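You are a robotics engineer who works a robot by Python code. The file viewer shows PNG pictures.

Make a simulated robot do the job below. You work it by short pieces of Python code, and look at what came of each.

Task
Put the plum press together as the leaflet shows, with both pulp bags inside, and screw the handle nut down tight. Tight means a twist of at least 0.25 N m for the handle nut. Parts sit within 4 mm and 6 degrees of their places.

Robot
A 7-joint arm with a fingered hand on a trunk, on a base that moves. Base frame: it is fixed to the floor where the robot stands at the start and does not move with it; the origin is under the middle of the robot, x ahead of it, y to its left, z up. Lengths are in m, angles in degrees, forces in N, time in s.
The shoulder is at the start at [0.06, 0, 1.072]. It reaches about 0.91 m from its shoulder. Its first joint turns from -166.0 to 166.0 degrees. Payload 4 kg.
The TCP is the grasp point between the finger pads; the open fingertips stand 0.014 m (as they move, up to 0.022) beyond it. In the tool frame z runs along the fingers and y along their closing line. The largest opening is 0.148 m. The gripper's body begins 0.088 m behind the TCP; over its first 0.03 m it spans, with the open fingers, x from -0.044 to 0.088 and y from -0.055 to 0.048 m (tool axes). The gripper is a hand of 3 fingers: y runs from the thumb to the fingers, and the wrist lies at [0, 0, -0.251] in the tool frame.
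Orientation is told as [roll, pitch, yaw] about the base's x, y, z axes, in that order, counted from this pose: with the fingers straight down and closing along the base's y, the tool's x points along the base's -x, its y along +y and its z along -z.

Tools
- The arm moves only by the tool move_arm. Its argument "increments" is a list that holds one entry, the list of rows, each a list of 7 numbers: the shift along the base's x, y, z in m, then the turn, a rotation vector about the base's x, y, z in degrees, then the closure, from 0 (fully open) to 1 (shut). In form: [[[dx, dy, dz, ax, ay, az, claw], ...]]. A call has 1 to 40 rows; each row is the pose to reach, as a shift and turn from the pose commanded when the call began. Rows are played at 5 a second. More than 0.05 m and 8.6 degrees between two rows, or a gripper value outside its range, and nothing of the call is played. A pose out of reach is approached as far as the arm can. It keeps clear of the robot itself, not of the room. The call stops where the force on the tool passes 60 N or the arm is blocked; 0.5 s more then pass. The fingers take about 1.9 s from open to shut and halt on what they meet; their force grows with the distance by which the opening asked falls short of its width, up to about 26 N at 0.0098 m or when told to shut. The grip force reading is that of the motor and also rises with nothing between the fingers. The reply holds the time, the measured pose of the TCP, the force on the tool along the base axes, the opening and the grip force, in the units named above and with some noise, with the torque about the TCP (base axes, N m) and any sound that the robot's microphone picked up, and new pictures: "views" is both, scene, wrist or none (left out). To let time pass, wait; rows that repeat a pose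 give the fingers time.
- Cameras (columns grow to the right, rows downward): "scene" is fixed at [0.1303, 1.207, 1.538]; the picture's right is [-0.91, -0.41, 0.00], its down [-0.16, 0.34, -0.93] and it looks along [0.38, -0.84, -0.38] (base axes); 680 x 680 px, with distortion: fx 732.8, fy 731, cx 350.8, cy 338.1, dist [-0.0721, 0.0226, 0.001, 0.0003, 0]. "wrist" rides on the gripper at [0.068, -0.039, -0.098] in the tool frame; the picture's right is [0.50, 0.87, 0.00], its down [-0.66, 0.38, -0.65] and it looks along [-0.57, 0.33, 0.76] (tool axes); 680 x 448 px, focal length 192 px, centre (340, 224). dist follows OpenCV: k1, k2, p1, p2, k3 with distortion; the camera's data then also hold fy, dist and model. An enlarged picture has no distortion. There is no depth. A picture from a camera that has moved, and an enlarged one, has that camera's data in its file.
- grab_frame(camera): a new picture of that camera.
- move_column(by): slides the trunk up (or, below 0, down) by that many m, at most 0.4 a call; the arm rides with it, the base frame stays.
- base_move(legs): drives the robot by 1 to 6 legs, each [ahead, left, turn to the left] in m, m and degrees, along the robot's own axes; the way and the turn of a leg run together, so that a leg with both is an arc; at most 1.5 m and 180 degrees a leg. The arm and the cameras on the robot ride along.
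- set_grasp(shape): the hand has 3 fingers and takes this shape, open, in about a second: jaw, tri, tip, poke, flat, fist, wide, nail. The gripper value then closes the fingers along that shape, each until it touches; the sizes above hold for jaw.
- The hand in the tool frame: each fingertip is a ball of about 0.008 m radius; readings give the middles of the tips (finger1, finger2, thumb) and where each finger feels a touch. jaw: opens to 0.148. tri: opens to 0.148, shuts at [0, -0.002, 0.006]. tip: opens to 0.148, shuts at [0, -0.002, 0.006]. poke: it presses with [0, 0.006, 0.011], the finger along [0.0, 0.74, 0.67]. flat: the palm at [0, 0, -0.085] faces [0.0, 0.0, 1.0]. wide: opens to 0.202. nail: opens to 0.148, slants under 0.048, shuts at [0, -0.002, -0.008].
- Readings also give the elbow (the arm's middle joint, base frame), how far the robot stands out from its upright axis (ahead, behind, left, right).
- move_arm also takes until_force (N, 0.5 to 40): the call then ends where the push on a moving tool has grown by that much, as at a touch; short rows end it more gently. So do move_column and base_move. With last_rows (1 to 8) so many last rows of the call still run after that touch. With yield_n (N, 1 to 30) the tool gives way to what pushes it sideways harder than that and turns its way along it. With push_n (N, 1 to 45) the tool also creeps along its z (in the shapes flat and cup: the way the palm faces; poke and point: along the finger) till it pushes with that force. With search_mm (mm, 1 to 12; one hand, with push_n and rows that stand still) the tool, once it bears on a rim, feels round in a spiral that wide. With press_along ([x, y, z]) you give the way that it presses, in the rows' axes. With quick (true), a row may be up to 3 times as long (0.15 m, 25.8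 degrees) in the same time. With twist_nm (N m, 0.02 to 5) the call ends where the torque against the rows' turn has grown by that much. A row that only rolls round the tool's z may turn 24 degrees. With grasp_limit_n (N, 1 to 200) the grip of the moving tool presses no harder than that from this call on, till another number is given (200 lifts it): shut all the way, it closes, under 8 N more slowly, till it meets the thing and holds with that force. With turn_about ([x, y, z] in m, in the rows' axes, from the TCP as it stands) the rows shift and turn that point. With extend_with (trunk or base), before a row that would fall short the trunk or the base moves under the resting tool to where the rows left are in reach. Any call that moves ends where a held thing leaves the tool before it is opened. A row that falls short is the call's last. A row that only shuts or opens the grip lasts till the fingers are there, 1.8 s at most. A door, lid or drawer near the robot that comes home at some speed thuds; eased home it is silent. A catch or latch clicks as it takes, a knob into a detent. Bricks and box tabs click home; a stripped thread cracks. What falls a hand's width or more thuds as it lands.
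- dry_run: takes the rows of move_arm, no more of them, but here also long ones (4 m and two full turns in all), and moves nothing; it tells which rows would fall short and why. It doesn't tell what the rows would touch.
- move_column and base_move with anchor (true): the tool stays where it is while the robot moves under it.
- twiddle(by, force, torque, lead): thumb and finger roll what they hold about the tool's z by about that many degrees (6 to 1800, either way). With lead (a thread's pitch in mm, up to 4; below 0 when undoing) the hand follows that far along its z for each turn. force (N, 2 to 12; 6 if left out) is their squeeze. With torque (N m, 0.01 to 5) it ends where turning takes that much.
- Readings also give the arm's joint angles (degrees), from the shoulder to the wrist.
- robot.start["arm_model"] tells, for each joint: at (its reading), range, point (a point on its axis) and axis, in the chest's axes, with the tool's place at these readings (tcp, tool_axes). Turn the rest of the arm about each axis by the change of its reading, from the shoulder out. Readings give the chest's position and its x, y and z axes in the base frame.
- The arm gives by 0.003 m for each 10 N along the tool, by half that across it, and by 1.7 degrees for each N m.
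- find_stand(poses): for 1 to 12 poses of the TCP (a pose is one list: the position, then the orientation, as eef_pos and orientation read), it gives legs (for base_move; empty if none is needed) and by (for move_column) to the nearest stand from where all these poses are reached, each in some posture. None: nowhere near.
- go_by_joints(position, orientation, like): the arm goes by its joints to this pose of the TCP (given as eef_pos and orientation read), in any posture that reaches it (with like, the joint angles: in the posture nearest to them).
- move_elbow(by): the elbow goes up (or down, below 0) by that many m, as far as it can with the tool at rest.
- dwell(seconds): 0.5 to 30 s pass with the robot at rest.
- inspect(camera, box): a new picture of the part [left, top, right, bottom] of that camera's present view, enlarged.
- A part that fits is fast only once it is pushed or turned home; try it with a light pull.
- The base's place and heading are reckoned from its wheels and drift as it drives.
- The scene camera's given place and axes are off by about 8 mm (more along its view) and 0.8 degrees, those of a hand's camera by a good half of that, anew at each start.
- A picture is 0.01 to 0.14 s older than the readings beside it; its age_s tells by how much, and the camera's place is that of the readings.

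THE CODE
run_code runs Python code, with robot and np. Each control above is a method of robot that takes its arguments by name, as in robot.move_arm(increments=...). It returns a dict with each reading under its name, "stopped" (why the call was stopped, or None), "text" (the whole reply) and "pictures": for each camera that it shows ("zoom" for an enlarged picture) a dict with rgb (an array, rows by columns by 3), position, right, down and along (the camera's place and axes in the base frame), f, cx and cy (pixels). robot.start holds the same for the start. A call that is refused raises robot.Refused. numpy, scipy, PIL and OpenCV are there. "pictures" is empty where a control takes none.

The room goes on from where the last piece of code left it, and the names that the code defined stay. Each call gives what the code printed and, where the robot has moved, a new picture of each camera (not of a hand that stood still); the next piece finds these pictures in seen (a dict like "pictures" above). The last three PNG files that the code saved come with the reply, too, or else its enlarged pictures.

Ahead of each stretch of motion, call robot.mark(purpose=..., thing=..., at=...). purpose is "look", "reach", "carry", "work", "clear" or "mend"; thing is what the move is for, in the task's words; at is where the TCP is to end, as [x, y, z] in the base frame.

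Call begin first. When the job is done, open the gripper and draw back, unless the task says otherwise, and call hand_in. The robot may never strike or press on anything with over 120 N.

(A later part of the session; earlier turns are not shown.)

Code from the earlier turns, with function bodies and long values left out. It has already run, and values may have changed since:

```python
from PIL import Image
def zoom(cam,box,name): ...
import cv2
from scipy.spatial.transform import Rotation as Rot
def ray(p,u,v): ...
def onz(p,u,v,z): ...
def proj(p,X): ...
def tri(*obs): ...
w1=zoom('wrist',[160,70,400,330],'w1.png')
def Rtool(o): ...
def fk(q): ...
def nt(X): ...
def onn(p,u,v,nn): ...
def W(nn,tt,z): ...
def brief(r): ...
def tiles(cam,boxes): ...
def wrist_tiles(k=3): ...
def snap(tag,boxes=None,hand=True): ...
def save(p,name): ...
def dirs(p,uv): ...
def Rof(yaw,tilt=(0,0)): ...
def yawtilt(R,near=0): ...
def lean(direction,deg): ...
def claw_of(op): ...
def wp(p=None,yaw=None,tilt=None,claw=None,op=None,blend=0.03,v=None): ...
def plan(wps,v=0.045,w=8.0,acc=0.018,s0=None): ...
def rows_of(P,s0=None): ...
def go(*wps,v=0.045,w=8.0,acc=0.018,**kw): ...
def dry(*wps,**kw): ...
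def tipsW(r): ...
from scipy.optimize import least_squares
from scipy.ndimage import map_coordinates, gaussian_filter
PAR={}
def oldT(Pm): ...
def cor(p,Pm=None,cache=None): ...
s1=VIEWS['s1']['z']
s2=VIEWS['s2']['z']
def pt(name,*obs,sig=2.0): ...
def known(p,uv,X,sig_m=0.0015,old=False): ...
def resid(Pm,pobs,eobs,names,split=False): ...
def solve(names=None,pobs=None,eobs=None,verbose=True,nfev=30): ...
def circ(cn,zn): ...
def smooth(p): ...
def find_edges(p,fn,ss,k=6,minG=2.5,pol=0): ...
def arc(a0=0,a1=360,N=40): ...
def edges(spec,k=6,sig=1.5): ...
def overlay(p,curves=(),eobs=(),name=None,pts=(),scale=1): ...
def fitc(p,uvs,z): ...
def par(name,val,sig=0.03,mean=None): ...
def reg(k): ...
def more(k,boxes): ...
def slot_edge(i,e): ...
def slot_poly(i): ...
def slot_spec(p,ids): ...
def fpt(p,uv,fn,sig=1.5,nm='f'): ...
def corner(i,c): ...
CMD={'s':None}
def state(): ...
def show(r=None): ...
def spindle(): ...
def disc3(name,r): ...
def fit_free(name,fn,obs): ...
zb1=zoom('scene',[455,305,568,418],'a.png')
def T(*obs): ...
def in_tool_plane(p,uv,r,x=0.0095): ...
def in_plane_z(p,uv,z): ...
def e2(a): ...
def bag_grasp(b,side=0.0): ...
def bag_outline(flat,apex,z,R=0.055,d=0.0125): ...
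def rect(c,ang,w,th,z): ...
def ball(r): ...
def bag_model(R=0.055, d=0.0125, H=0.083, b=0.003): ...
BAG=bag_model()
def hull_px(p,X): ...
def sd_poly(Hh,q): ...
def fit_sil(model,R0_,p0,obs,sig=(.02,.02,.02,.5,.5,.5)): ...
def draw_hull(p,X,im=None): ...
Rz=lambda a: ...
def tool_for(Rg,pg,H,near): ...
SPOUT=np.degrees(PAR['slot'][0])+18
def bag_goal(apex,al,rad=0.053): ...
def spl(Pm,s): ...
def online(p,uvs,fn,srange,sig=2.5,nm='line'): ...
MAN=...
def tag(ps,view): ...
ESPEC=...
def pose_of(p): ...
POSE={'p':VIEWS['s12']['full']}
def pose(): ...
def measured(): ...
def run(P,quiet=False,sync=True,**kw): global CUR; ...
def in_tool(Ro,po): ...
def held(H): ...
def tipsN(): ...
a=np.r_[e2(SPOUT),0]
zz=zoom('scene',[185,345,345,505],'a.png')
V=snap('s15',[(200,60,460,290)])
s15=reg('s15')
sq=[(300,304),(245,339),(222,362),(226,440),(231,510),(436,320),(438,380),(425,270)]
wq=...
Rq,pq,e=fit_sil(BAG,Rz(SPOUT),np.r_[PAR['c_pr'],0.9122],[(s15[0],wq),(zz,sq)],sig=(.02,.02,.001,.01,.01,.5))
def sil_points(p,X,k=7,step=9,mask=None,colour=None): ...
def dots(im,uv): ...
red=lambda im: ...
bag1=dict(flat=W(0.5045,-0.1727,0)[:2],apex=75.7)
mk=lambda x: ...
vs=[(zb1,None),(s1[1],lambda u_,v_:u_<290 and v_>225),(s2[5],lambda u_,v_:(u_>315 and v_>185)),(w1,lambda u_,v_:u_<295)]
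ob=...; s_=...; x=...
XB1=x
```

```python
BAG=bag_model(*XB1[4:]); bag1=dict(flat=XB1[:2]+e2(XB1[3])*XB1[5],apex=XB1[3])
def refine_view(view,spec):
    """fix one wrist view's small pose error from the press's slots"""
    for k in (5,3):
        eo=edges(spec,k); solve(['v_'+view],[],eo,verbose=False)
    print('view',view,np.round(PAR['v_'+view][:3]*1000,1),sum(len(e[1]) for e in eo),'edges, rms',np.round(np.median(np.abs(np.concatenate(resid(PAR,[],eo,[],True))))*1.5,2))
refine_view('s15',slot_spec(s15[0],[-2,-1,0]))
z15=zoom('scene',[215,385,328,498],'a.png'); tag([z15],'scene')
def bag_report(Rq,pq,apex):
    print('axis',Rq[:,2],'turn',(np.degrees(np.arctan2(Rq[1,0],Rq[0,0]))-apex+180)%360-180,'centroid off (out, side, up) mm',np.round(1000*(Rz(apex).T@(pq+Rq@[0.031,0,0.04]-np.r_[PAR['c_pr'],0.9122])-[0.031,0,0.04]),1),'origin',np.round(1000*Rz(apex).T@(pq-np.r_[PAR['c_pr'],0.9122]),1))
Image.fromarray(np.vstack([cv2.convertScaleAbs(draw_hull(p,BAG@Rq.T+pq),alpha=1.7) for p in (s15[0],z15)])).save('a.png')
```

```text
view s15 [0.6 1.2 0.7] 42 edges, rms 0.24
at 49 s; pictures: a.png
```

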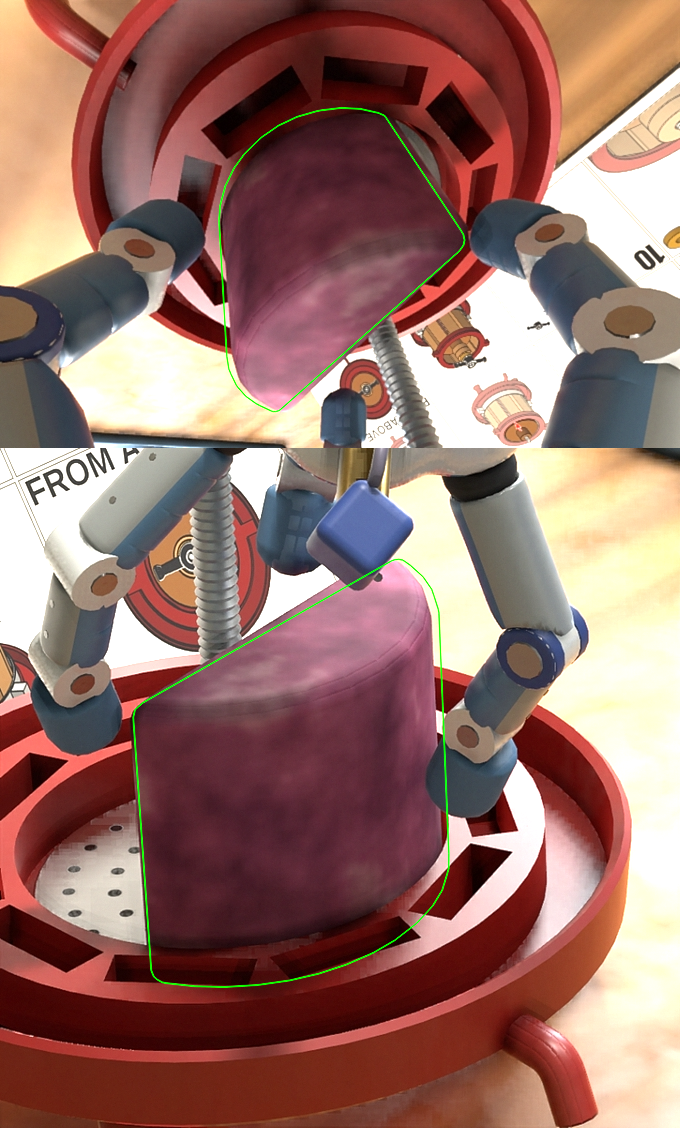

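```python
sq=[(300,167),(220,215),(160,249),(135,267),(137,330),(143,420),(148,485),(432,165),(437,240),(441,380),(415,125)]
wq=[(283,409),(255,398),(236,370),(231,340),(222,225),(398,124),(435,180),(468,236),(440,272),(390,316),(330,372)]
Rq,pq,e=fit_sil(BAG,Rz(SPOUT),np.r_[PAR['c_pr'],0.9122],[(s15[0],wq),(z15,sq)],sig=(.02,.02,.001,.005,.005,.5)); print(e); bag_report(Rq,pq,SPOUT)
Image.fromarray(np.vstack([cv2.convertScaleAbs(draw_hull(p,BAG@Rq.T+pq),alpha=1.7) for p in (s15[0],z15)])).save('a.png')
```

```text
[-0.3  0.2 -2.5 -2.1 -1.   1.3  0.3  1.3  5.6  3.6  3.6 -4.6 -4.  -1.9 -1.3 -0.4  0.2 -0.1  0.6  2.  -0.1  3.5]
axis [-0.0009 -0.0005  1.    ] turn 6.673528206295742 centroid off (out, side, up) mm [2.8 2.  0.2] origin [ 3.  -1.6  0.3]
at 49 s; pictures: a.png
```

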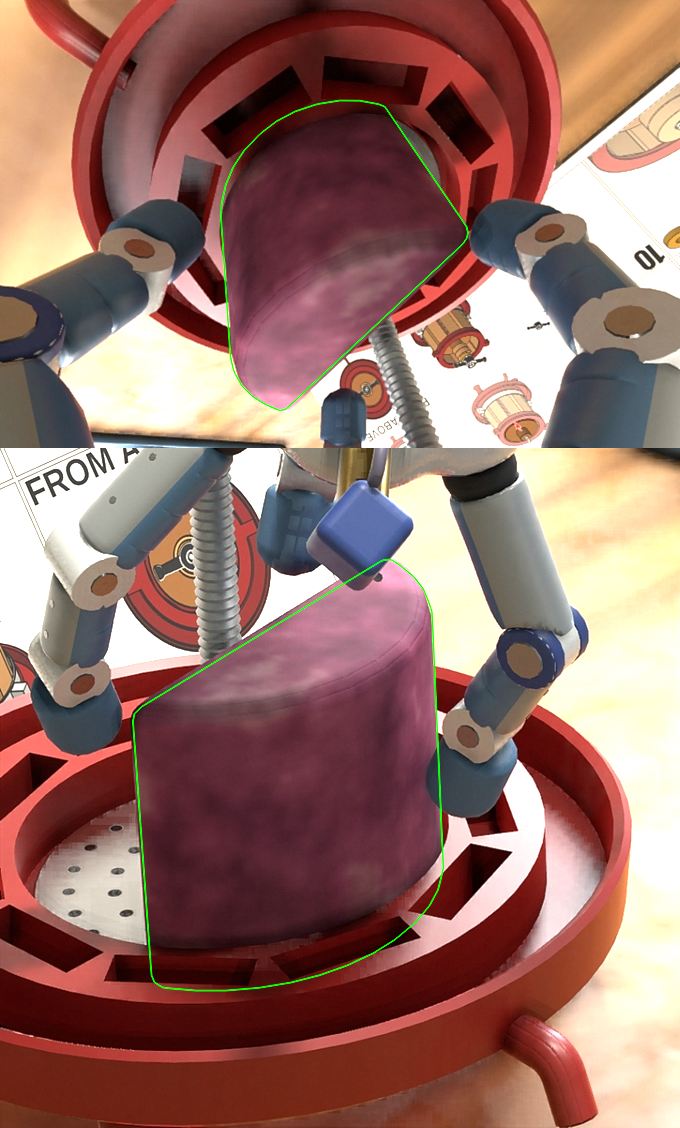

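```python
def SP(x,y,z): return np.r_[PAR['c_pr']+e2(SPOUT)*x+e2(SPOUT+90)*y,z]
s=state(); print(Rz(SPOUT).T@(s[:3]-SP(0,0,0)))
w_=[wp(s[:3]+a*0.004+[0,0,0.036],blend=0.012),wp(SP(0.099,0.0128,1.026),yaw=SPOUT-270,tilt=lean(SPOUT,5),blend=0.02),wp(SP(0.099,0.0128,0.951),tilt=(0,0),blend=0.007),wp(SP(0.0816,0.0128,0.951),v=0.004)]
robot.mark(purpose='mend',thing='pulp bag',at=[float(x) for x in SP(0.0816,0.0128,0.951)])
r=go(*w_,v=0.03)
V=snap('s16',[(200,60,520,290)]); V['scene']=zoom('scene',[215,385,328,498],'a.png'); s16=reg('s16')
Image.fromarray(np.vstack([cv2.convertScaleAbs(draw_hull(p,BAG@Rz(SPOUT).T+SP(0,0,0.9122)),alpha=1.7) for p in (s16[0],V['scene'])])).save('a.png')
```

```text
[ 0.0288 -0.0005  0.9898]
t 51.7 p [0.6372, 0.3379, 0.9507] yaw -106.0 tilt [-0.3  0.1] F [-1.1, -0.3, 0.0] T [-0.01, -0.01, 0.04] op 0.0953 gf 0.0 q [-47.3, 38.1, -3.3, 94.8, 2.4, 47.4, 43.8] trunk 0.002
   tips [[0.0492, 0.0281, 0.0055], [-0.048, 0.0275, 0.0071], [0.0001, -0.0561, 0.0062]]
   > touch: [[0.0521, 0.0397, -0.0466], -, -]
   cam-tcp [0.6351 0.337  0.9518] meas-cmd [-2.2 -0.1  0.8] [-0.1 -0.5  0. ]
at 52 s; pictures: scene, wrist, a.png
```

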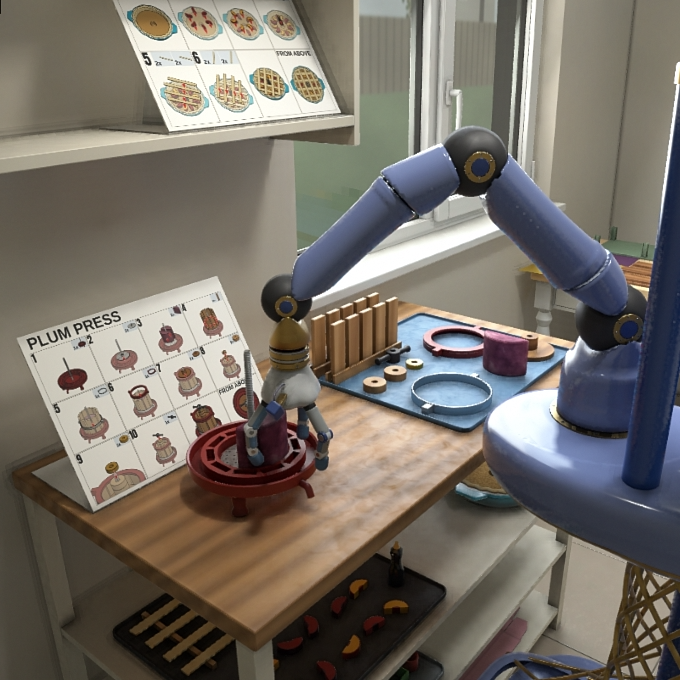

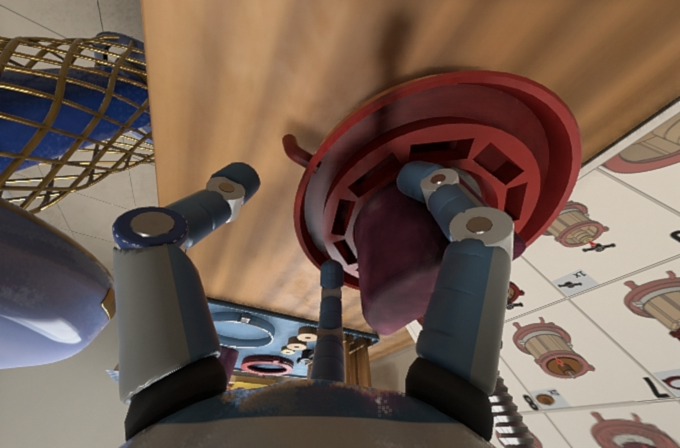

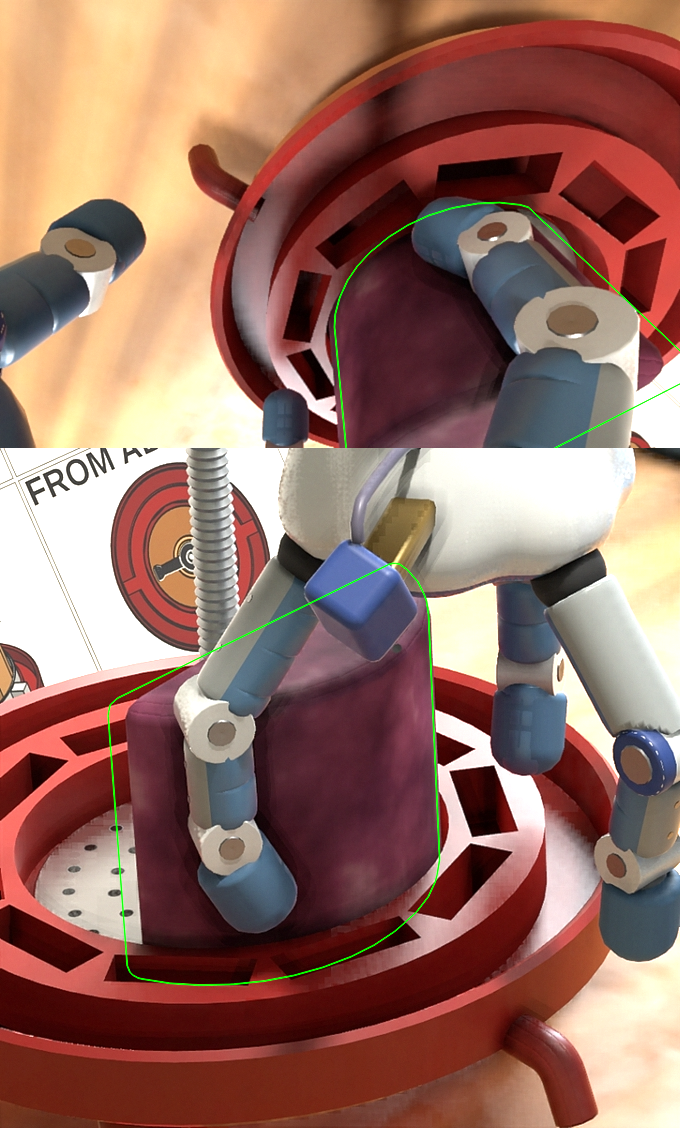

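```python
s=state()
r=go(wp(s[:3]-a*0.005,tilt=lean(SPOUT,1.5)),v=0.003)
V=snap('s17',[(300,100,580,340)]); V['scene']=zoom('scene',[215,385,328,498],'a.png'); s17=reg('s17')
refine_view('s17',slot_spec(s17[0],[-2,-1,0,1]))
Image.fromarray(np.vstack([cv2.convertScaleAbs(draw_hull(p,BAG@Rz(SPOUT).T+SP(0,0,0.9122)),alpha=1.7) for p in (s17[0],V['scene'])])).save('a.png')
```

```text
t 52.4 p [0.6421, 0.3362, 0.9515] yaw -105.8 tilt [-0.4 -1. ] F [-0.3, 0.6, -1.2] T [-0.07, 0.06, 0.07] op 0.0965 gf 0.1 q [-47.4, 38.1, -3.7, 94.8, 1.8, 46.4, 43.9] trunk 0.002
   tips [[0.0492, 0.0281, 0.0055], [-0.048, 0.0275, 0.0071], [0.0001, -0.0561, 0.0062]]
   > touch: [[0.0436, 0.0333, 0.0059], -, -]
   cam-tcp [0.6405 0.336  0.9528] meas-cmd [-0.3  0.3  1.3] [ 0.1 -0.1  0.2]
view s17 [1.4 0.4 0. ] 55 edges, rms 0.15
at 52 s; pictures: scene, wrist, a.png
```

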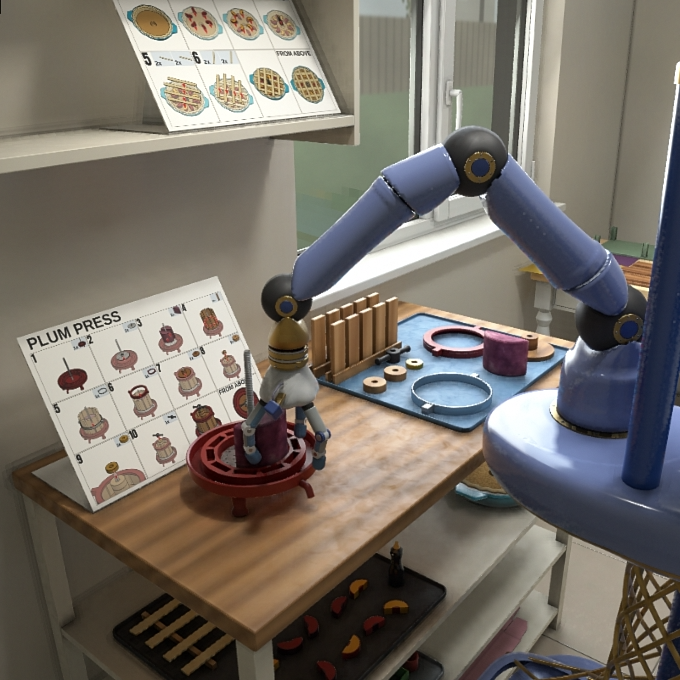

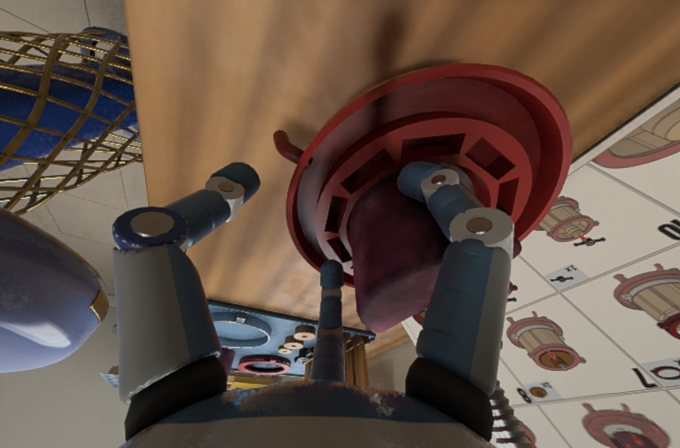

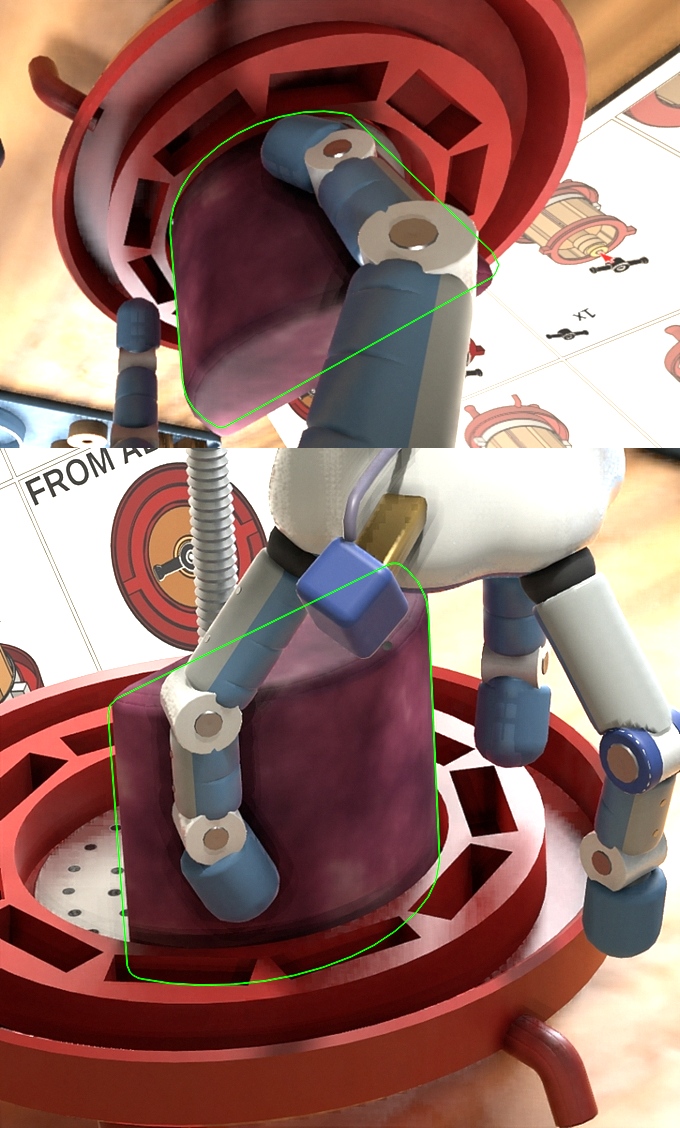

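```python
s=state(); g=np.r_[bag1['flat']+e2(bag1['apex'])*0.0175,0.941]; yg=bag1['apex']+90-360
w_=[wp(s[:3]+a*0.015+[0,0,0.015],blend=0.01),wp(s[:3]+a*0.03+W(0,-0.03,0.075),blend=0.04,tilt=(0,0)),wp(g+[0,0,0.075],yaw=yg,op=0.108,blend=0.04),wp(g,v=0.025)]
dry(*w_)
robot.mark(purpose='reach',thing='pulp bag',at=[float(x) for x in g])
r=go(*w_)
V=snap('s18',[(200,80,480,290)]); V['scene']=zoom('scene',[445,280,568,400],'a.png'); s18=reg('s18')
X1=BAG@Rz(XB1[3]).T+XB1[:3]
Image.fromarray(np.vstack([draw_hull(p,X1) for p in (s18[0],V['scene'])])).save('a.png')
print((tipsN()-XB1[:3])@Rz(XB1[3]))
```

```text
19 rows
every row is in reach
fingertips at the last pose, as now bent (base frame): [[0.49, -0.318, 0.934], [0.396, -0.293, 0.934], [0.464, -0.224, 0.934]]
t 56.7 p [0.4492, -0.2793, 0.9399] yaw -195.1 tilt [-0.  -0.1] F [0.0, -0.3, 0.3] T [-0.01, 0.0, 0.01] op 0.1064 gf 0.0 q [15.7, 36.7, -32.6, 108.4, 28.3, 43.0, 25.6] trunk 0.002
   tips [[0.0534, 0.0311, 0.0061], [-0.053, 0.0309, 0.0062], [0.0004, -0.0618, 0.0064]]
   cam-tcp [ 0.4488 -0.2776  0.9395] meas-cmd [ 1.2  0.2 -1.5] [-0.4 -0.1 -0.1]
[[-0.0004 -0.0543  0.0684]
 [ 0.0005  0.0521  0.068 ]
 [ 0.0929 -0.0019  0.0678]]
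at 57 s; pictures: scene, wrist, a.png
```

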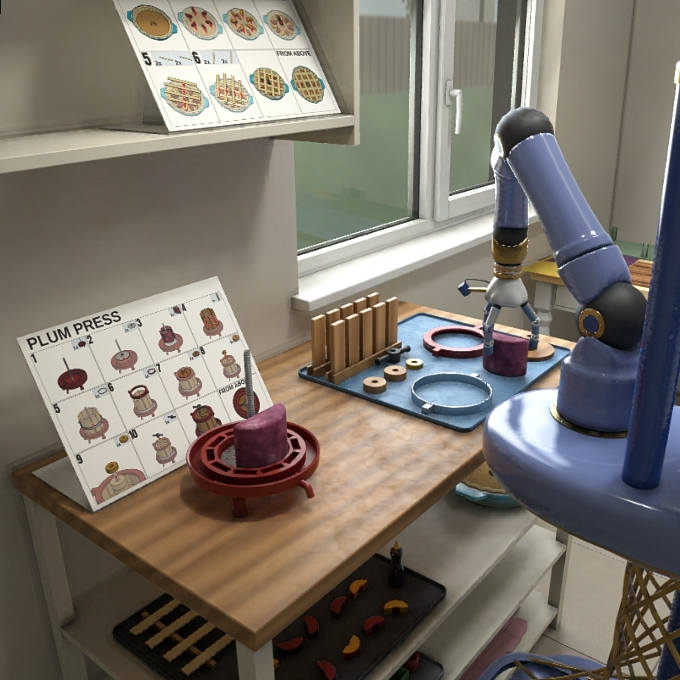

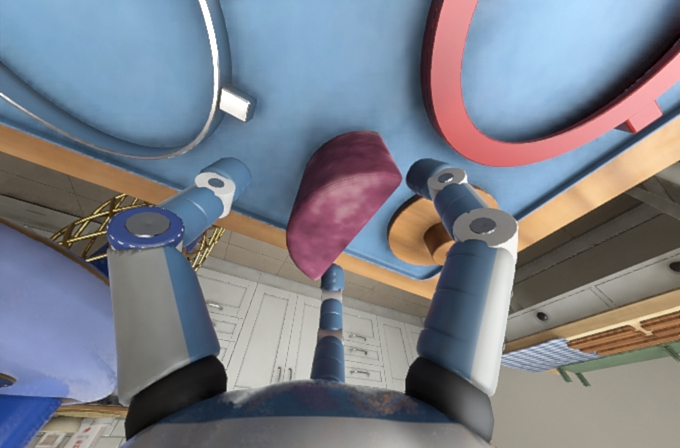

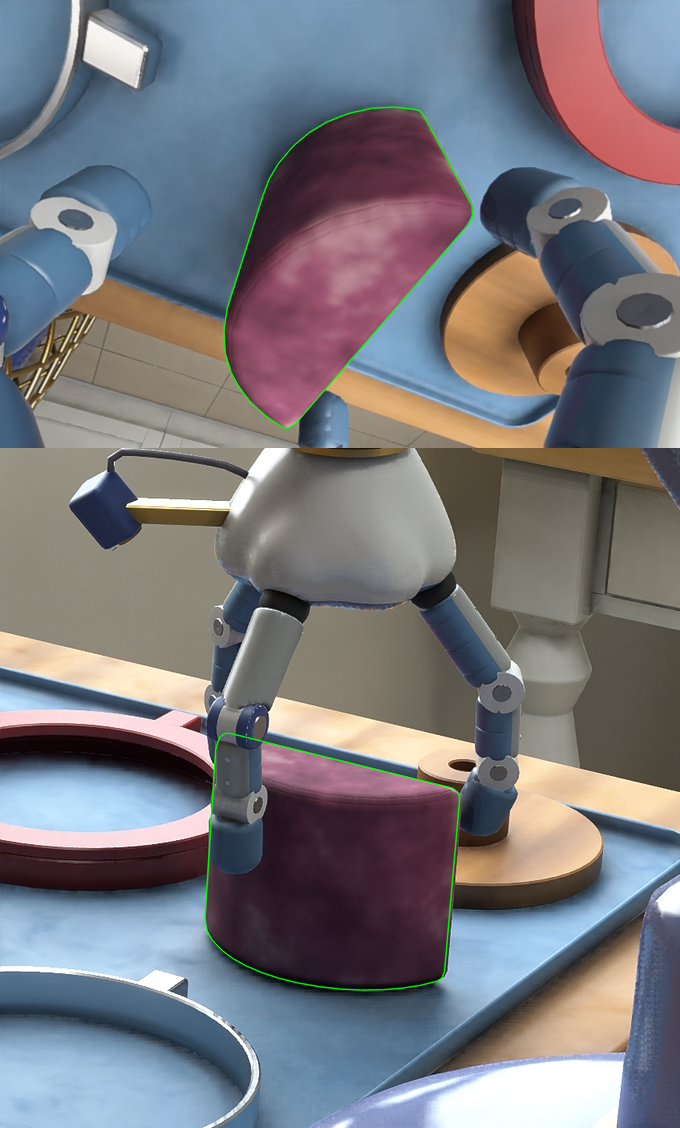

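```python
more('s18',[(150,50,320,162),(400,0,680,185)])
s=state(); s[6]=1.0
r=run(np.array([s,s,s]),grasp_limit_n=12)
V=snap('s19',[(200,80,480,290)]); s19=reg('s19')
Image.fromarray(draw_hull(s19[0],X1)).save('a.png')
```

```text
t 59.8 p [0.4492, -0.2793, 0.9398] yaw -195.0 tilt [-0.  -0.1] F [0.0, 0.1, -0.4] T [0.02, -0.03, 0.0] op 0.057 gf 11.8 q [15.8, 36.7, -32.6, 108.4, 28.3, 42.9, 25.6] trunk 0.002
   tips [[0.0324, 0.0213, 0.005], [-0.0319, 0.0213, 0.0058], [-0.0004, -0.033, 0.0056]]
   > mean force: [-0.32, -0.51, 0.04]
   > touch: [[0.0327, 0.0155, 0.0052], [-0.0324, 0.0161, 0.005], [-0.0007, -0.0284, 0.0061]]
   cam-tcp [ 0.4487 -0.2777  0.9395] meas-cmd [ 0.4  0.1 -0.6] [-0.1 -0.  -0.1]
at 60 s; pictures: scene, wrist, a.png
```

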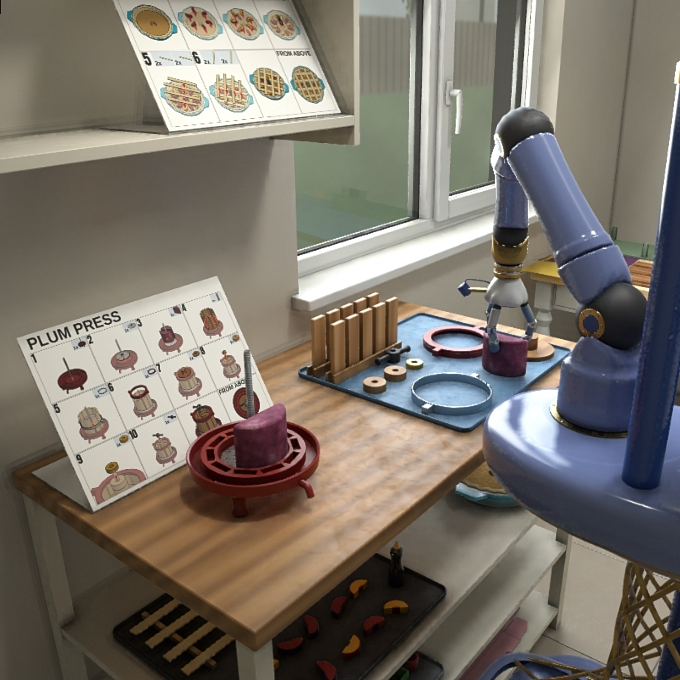

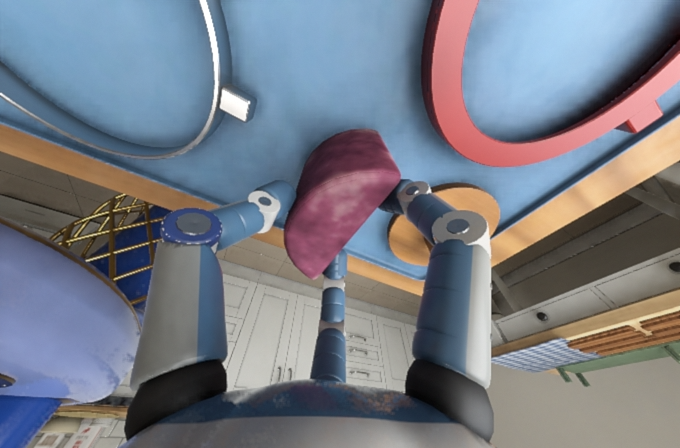

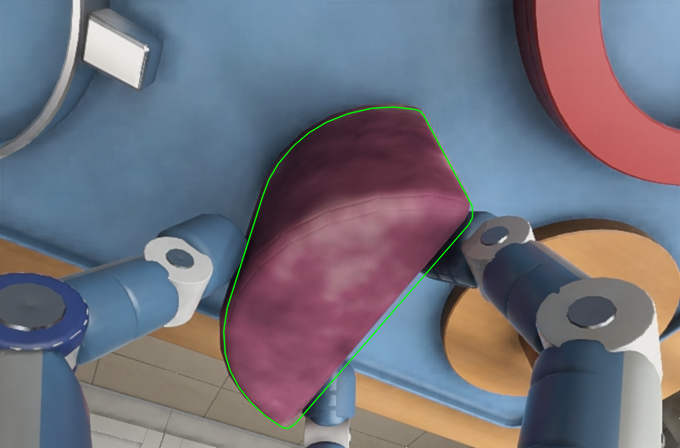

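```python
Rb,pb=Rz(XB1[3]),XB1[:3]+np.r_[e2(XB1[3])*0.0017,0]
for k in (7,4):
    q=sil_points(s19[0],BAG@Rb.T+pb,k=k,colour=red,mask=lambda u_,v_:(u_>420 and v_>200) or (u_>300 and v_>350))
    Rb,pb,e=fit_sil(BAG,Rb,pb,[(s19[0],q)],sig=(.01,.01,.0005,.01,.01,.3))
print(np.std(e)); HB=in_tool(Rb,pb); print(HB)
FAR=SPOUT-180
Rg,pg=bag_goal(FAR,11.5,0.0555); tp,ty,tt_=tool_for(Rg,pg,HB,74); print(tp,ty,tt_,pg)
Rt=Rof(ty,tt_); print('spindle in tool',[(Rt.T@(np.r_[PAR['c_pr'],z]-tp)).round(4) for z in (0.99,1.03,1.07,1.1025)])
s=state()
w_=[wp(s[:3]+[0,0,0.06],blend=0.035),wp(SP(-0.055,0.20,1.022),yaw=ty-12,blend=0.06),wp(SP(-0.060,0.05,1.020),yaw=ty,blend=0.03),wp(SP(-0.056,0.0,1.019),tilt=tt_*0.3,blend=0.015),wp(tp+[0,0,0.026],tilt=tt_)]
dry(*w_,w=8.4)
```

```text
0.806397549791819
(array([[ 0.0002, -1.    ,  0.0065],
       [-1.    , -0.0002, -0.0029],
       [ 0.0029, -0.0065, -1.    ]]), array([-0.0006,  0.0297,  0.0745]))
[0.7617 0.3149 0.9894] 74.12180749123422 [ 2.7465 11.0015] [0.7196 0.3269 0.9222]
spindle in tool [array([-0.0001,  0.0433,  0.0081]), array([ 0.0001,  0.0512, -0.0311]), array([ 0.0004,  0.0591, -0.0703]), array([ 0.0006,  0.0654, -0.1022])]
38 rows
every row is in reach
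fingertips at the last pose, as now bent (base frame): [[0.733, 0.289, 1.015], [0.75, 0.352, 1.015], [0.793, 0.306, 1.003]]
at 60 s; pictures: scene, wrist
```

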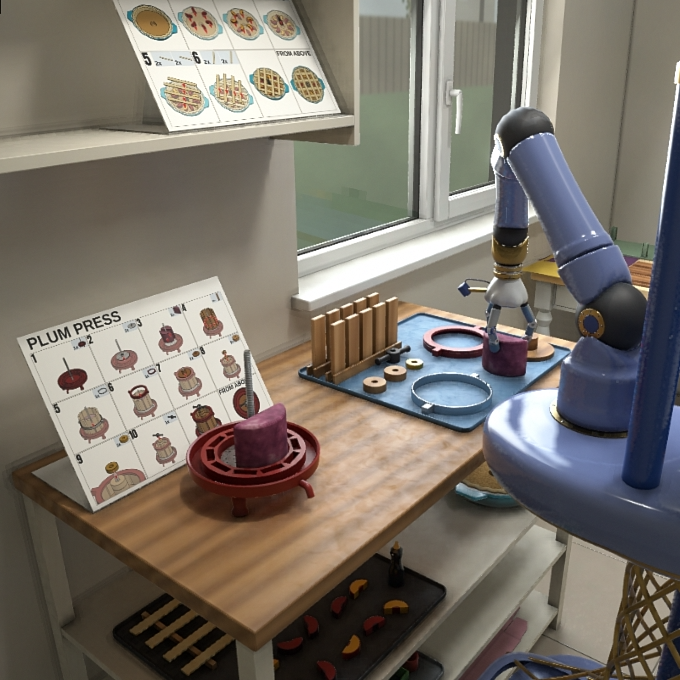

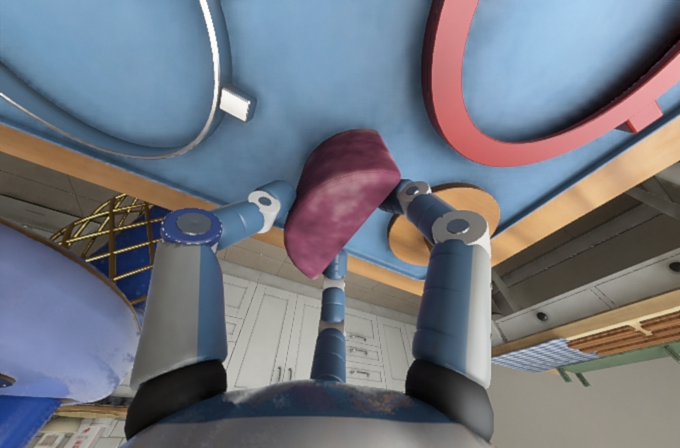

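```python
Rg,pg=bag_goal(FAR,10,0.0556); tp,ty,tt_=tool_for(Rg,pg,HB,74); print(tp,ty,tt_)
w_=[wp(s[:3]+[0,0,0.06],blend=0.035),wp(SP(-0.055,0.20,1.022),yaw=ty-12,blend=0.06),wp(SP(-0.060,0.05,1.020),yaw=ty,blend=0.03),wp(SP(-0.056,0.0,1.019),tilt=tt_*0.3,blend=0.015),wp(tp+[0,0,0.024],tilt=tt_)]
robot.mark(purpose='carry',thing='pulp bag',at=[float(x) for x in tp])
r=go(*w_,w=8.4)
V=snap('s20',[(200,50,480,290)]); V['scene']=zoom('scene',[165,330,335,500],'a.png'); s20=reg('s20')
Rn,pn=held(HB)
im=overlay(s20[0],[spindle()]+[slot_poly(i) for i in range(10)]); Image.fromarray(cv2.convertScaleAbs(draw_hull(s20[0],BAG@Rn.T+pn,im),alpha=1.5)).save('b.png')
Image.fromarray(draw_hull(V['scene'],BAG@Rn.T+pn)).save('a.png')
```

```text
[0.7599 0.3154 0.9892] 74.11685335664782 [2.3355 9.559 ]
t 68.0 p [0.7622, 0.3147, 1.0153] yaw 74.1 tilt [2.3 9.6] F [0.3, -0.1, -3.8] T [-0.03, -0.02, -0.02] op 0.0549 gf 12.3 q [-25.4, 62.8, 28.6, 39.9, -18.8, 88.7, -136.4] trunk 0.002
   tips [[0.0304, 0.0183, 0.0048], [-0.0301, 0.0183, 0.0048], [-0.0004, -0.0358, 0.0064]]
   > touch: [[0.03, 0.0131, 0.0048], [-0.0301, 0.0141, 0.0051], [0.0004, -0.0312, 0.0072]]
   cam-tcp [0.761  0.3167 1.0146] meas-cmd [1.2 1.3 1.4] [0.  0.2 0. ]
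at 68 s; pictures: scene, wrist, b.png, a.png
```

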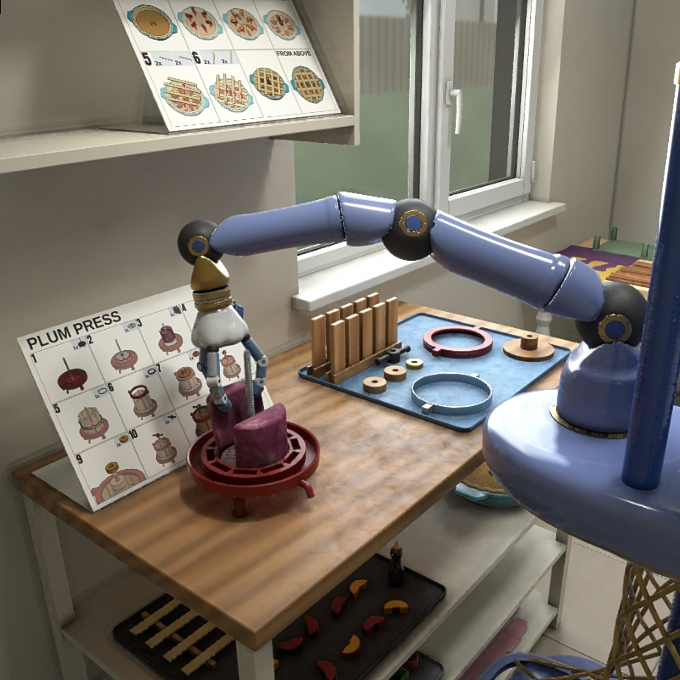

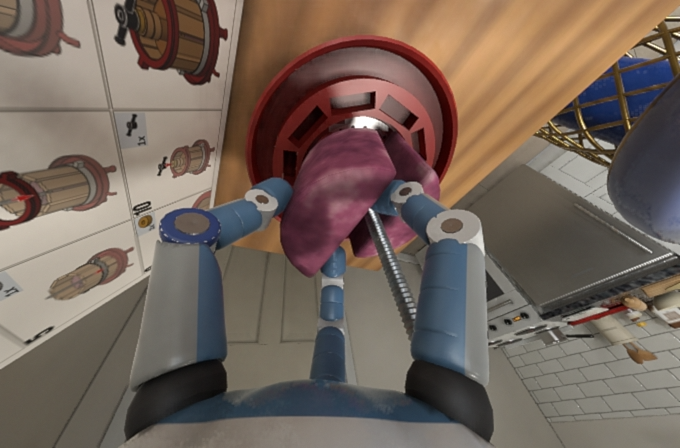

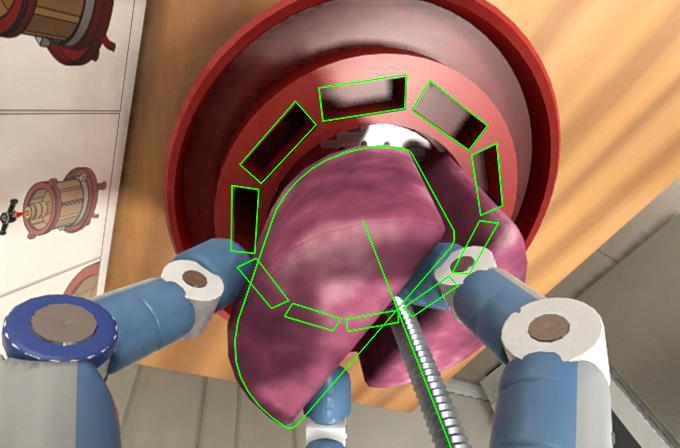

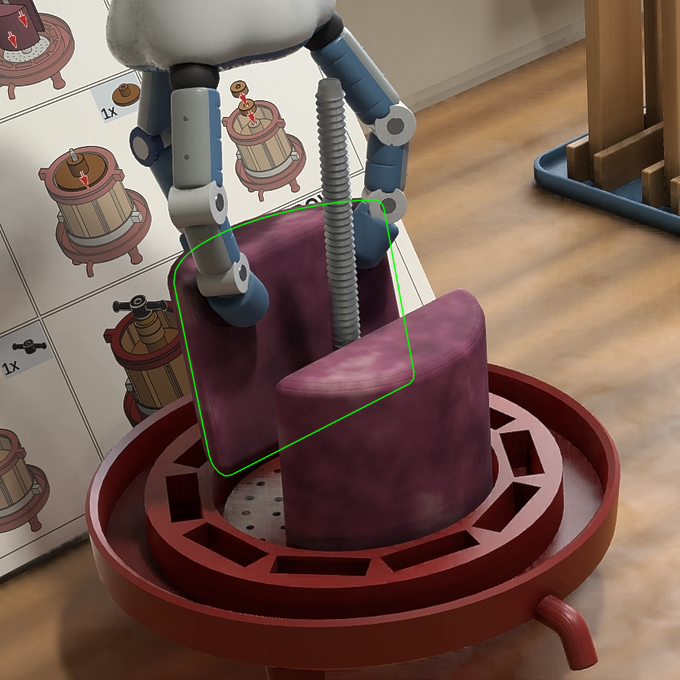

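```python
ESPEC+=slot_spec(s20[0],[3,4,5,6])+slot_spec(s17[0],[-2,-1,0,1])+slot_spec(s15[0],[-2,-1,0])
MAN+=[online(s20[0],[(408,320),(432,385),(452,438)],spl,(0.95,1.1),2)]
for k in (5,3):
    EOBS=edges(ESPEC,k)+MAN; SD=solve(verbose=False,nfev=8)
for k in ('scene','wrist','c_pr','pr_ro','slot','sp_z','v_s20','v_s17','v_s15'): print(k,PAR[k],SD[k])
Rb,pb=Rn,pn+np.r_[e2(FAR)*0.0025,0]
sq=[(168,280),(185,370),(208,462),(225,473),(260,458),(300,207),(250,222),(392,295)]
for k in (7,4):
    q=sil_points(s20[0],BAG@Rb.T+pb,k=k,mask=lambda u_,v_:(u_>405 and v_>150) or (u_>310 and v_>280 and v_<420) or (u_<260 and 230<v_<310))
    Rb,pb,e=fit_sil(BAG,Rb,pb,[(s20[0],q),(V['scene'],sq)])
print(np.round(e[-8:],1),np.std(e))
def pose(view=None):
    Rt,Pt=pose_of(POSE['p'])
    if view:
        e=PAR['v_'+view]; c=np.array(POSE['p']['position']); dR=Rot.from_rotvec(e[3:]).as_matrix(); return dR@Rt,c+e[:3]+dR@(Pt-c)
    return Rt,Pt
HB=in_tool(Rb,pb); print(HB)
Image.fromarray(np.vstack([dots(draw_hull(s20[0],BAG@Rb.T+pb),q),draw_hull(V['scene'],BAG@Rb.T+pb)])).save('a.png')
Rg,pg=bag_goal(FAR,10,0.0556); tp,ty,tt_=tool_for(Rg,pg,HB,74); print(tp,ty,tt_,measured())
```

```text
scene [-0.0118  0.0023 -0.0051  0.011   0.      0.0087] [0.002  0.0014 0.0017 0.001  0.0015 0.0008]
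wrist [ 0.0067 -0.0046 -0.0024  0.0027  0.0036 -0.0023] [0.0004 0.0005 0.0004 0.0011 0.0011 0.0012]
c_pr [0.7185 0.3272] [0.0003 0.0003]
pr_ro [0.9271 0.0858] [0.0006 0.0002]
slot [2.552  0.0634 0.0762 0.0188] [0.0014 0.0001 0.0001 0.    ]
sp_z [0.9092 1.103 ] [0.0009 0.0007]
v_s20 [ 0.      0.0002  0.0003 -0.0001  0.0005 -0.0004] [0.0004 0.0005 0.0004 0.001  0.001  0.001 ]
v_s17 [ 0.0008 -0.     -0.0003  0.     -0.0003  0.0001] [0.0003 0.0003 0.0003 0.001  0.001  0.001 ]
v_s15 [ 0.0003  0.0008  0.0005  0.0005 -0.0004  0.0003] [0.0003 0.0003 0.0004 0.001  0.001  0.001 ]
[-0.7  0.7 -1.2 -0.8  1.6  0.1 -2.  -0.4] 0.7753866711492521
(array([[-0.0124, -0.9999,  0.0085],
       [-0.9998,  0.0122, -0.0177],
       [ 0.0176, -0.0087, -0.9998]]), array([-0.0007,  0.0275,  0.0744]))
[0.7559 0.3161 0.99  ] 73.41304902342122 [1.9874 8.782 ] [ 0.761   0.3167  1.0146 74.1261  2.4866  9.6021  1.    ]
at 68 s; pictures: a.png
```

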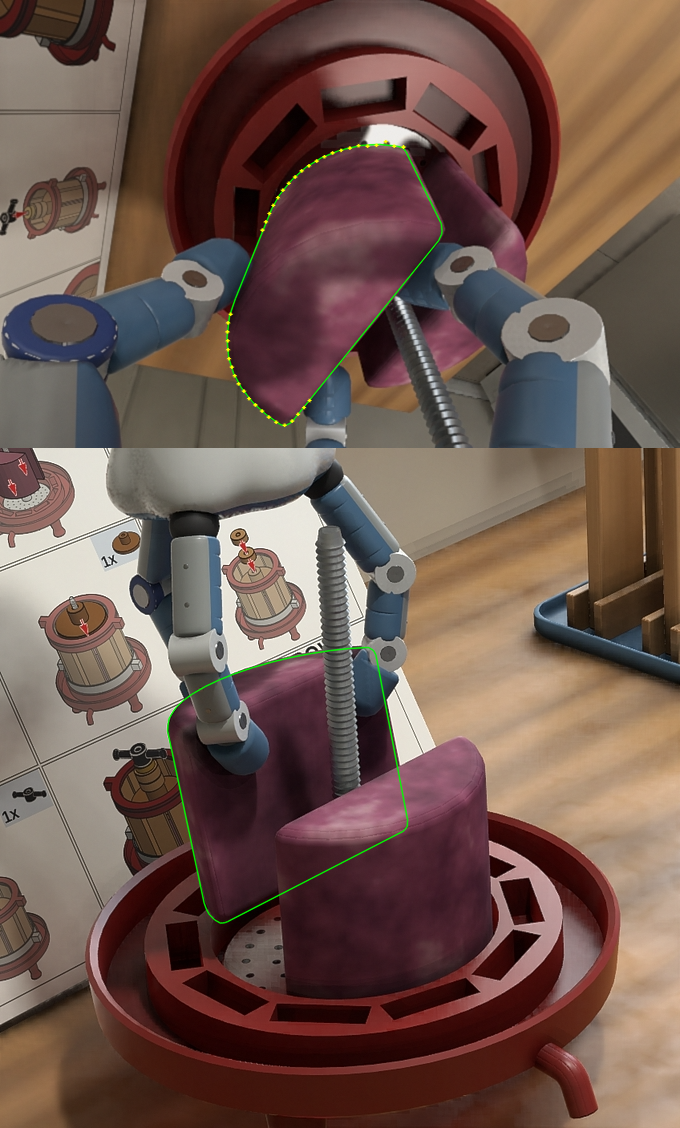

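```python
Rg,pg=bag_goal(FAR,11.5,0.0555); tp,ty,tt_=tool_for(Rg,pg,HB,74); print(tp,ty,tt_)
CMD['s']=measured()
r=go(wp(tp+np.array([0,0,0.019]),yaw=ty,tilt=tt_,blend=0.004),wp(tp+np.array([0,0,-0.003])),v=0.005,until_force=3)
Rn,pn=held(HB); X=BAG@Rn.T+pn; print(X[:,2].min()); bag_report(Rn,pn,FAR)
zz=zoom('scene',[165,330,335,500],'a.png')
```

```text
[0.7578 0.3155 0.9903] 73.41959733358301 [ 2.3982 10.2246]
t 69.8 p [0.7581, 0.3151, 0.9926] yaw 73.5 tilt [ 2.2 10. ] F [0.4, -1.1, -0.6] T [-0.03, -0.06, 0.0] op 0.0549 gf 12.1 q [-24.9, 63.3, 28.3, 43.1, -18.9, 85.6, -135.5] trunk 0.003
   tips [[0.0304, 0.0183, 0.0048], [-0.0301, 0.0183, 0.0048], [-0.0004, -0.0358, 0.0064]]
   > touch: [[0.0303, 0.0131, 0.0051], [-0.0299, 0.0141, 0.0054], [0.0008, -0.0312, 0.0065]]
   > stopped in row 6: the force on the tool changed by as much as was asked; the commanded pose now lies on the row's line, as far along as the tool got
   cam-tcp [0.759  0.3163 0.9914] meas-cmd [1.2 0.7 4.1] [ 0.1 -0.2 -0.2]
0.9129556162494117
axis [ 0.1879 -0.0512  0.9809] turn 0.085626023489624 centroid off (out, side, up) mm [8.8 1.  4.1] origin [ 1.6  0.8 10.9]
at 70 s; pictures: scene, wrist, a.png
```

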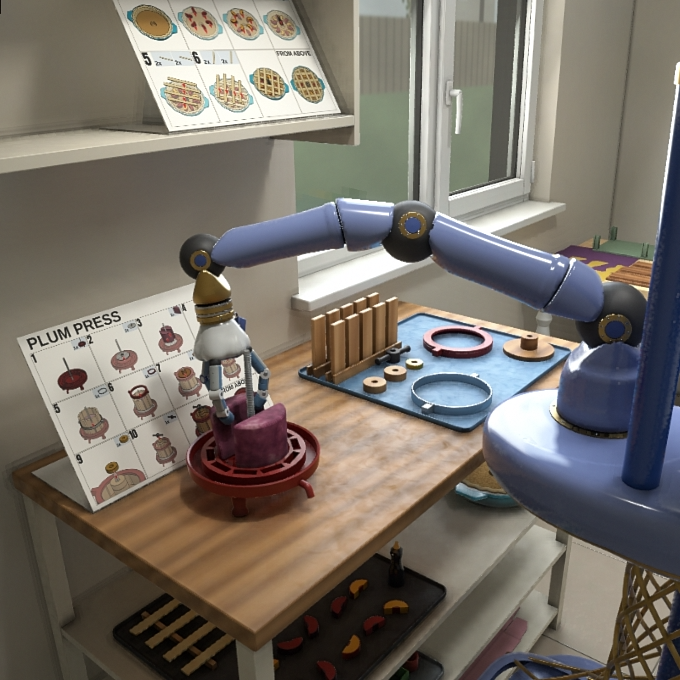

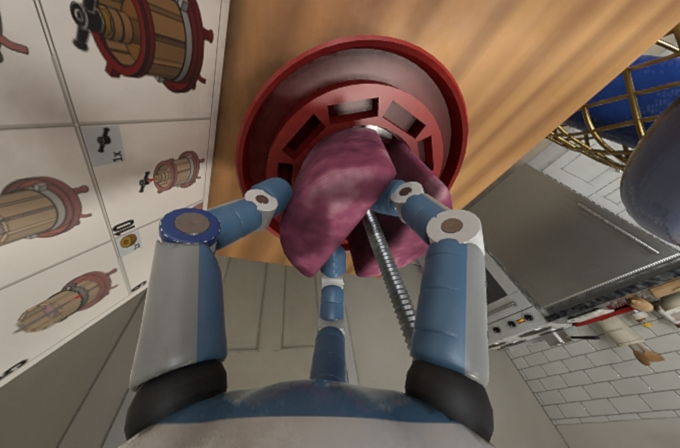

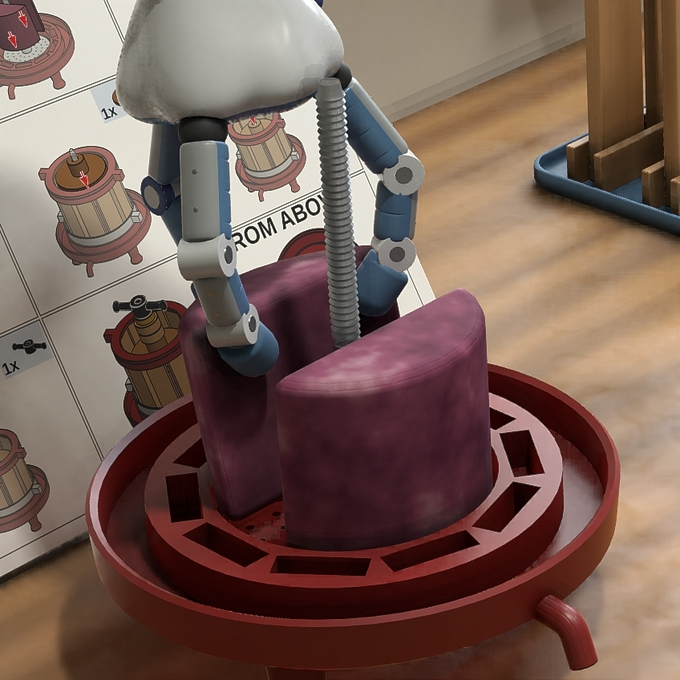

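```python
s=state(); s[6]=claw_of(0.125)
robot.mark(purpose='clear',thing='pulp bag',at=[float(x) for x in SP(-0.066,0,1.03)])
r=run(np.array([s]))
V=snap('s21',[(200,50,480,290)]); V['scene']=zoom('scene',[190,370,320,500],'a.png'); s21=reg('s21')
refine_view('s21',slot_spec(s21[0],[3,4,5]))
ims=[]
for p in (s21[0],V['scene']):
    im=draw_hull(p,BAG@Rz(FAR).T+SP(0,0,0.9125)); ims.append(cv2.convertScaleAbs(draw_hull(p,BAG@Rz(SPOUT).T+SP(0,0,0.9125),im),alpha=1.5))
Image.fromarray(np.vstack(ims)).save('a.png')
```

```text
t 71.6 p [0.758, 0.3151, 0.9931] yaw 73.6 tilt [ 2.4 10. ] F [1.0, 1.2, 0.3] T [0.0, -0.03, 0.0] op 0.128 gf 0.1 q [-24.9, 63.3, 28.3, 43.0, -18.8, 85.7, -135.6] trunk 0.003
   tips [[0.0619, 0.0356, 0.006], [-0.0615, 0.0359, 0.0062], [0.0003, -0.0705, 0.006]]
   > mean force: [-0.3, 0.13, -0.46]
   cam-tcp [0.7589 0.3162 0.992 ] meas-cmd [-0.1 -0.   0.6] [0. 0. 0.]
view s21 [-0.9  0.3  0.7] 41 edges, rms 0.3
at 72 s; pictures: scene, wrist, a.png
```

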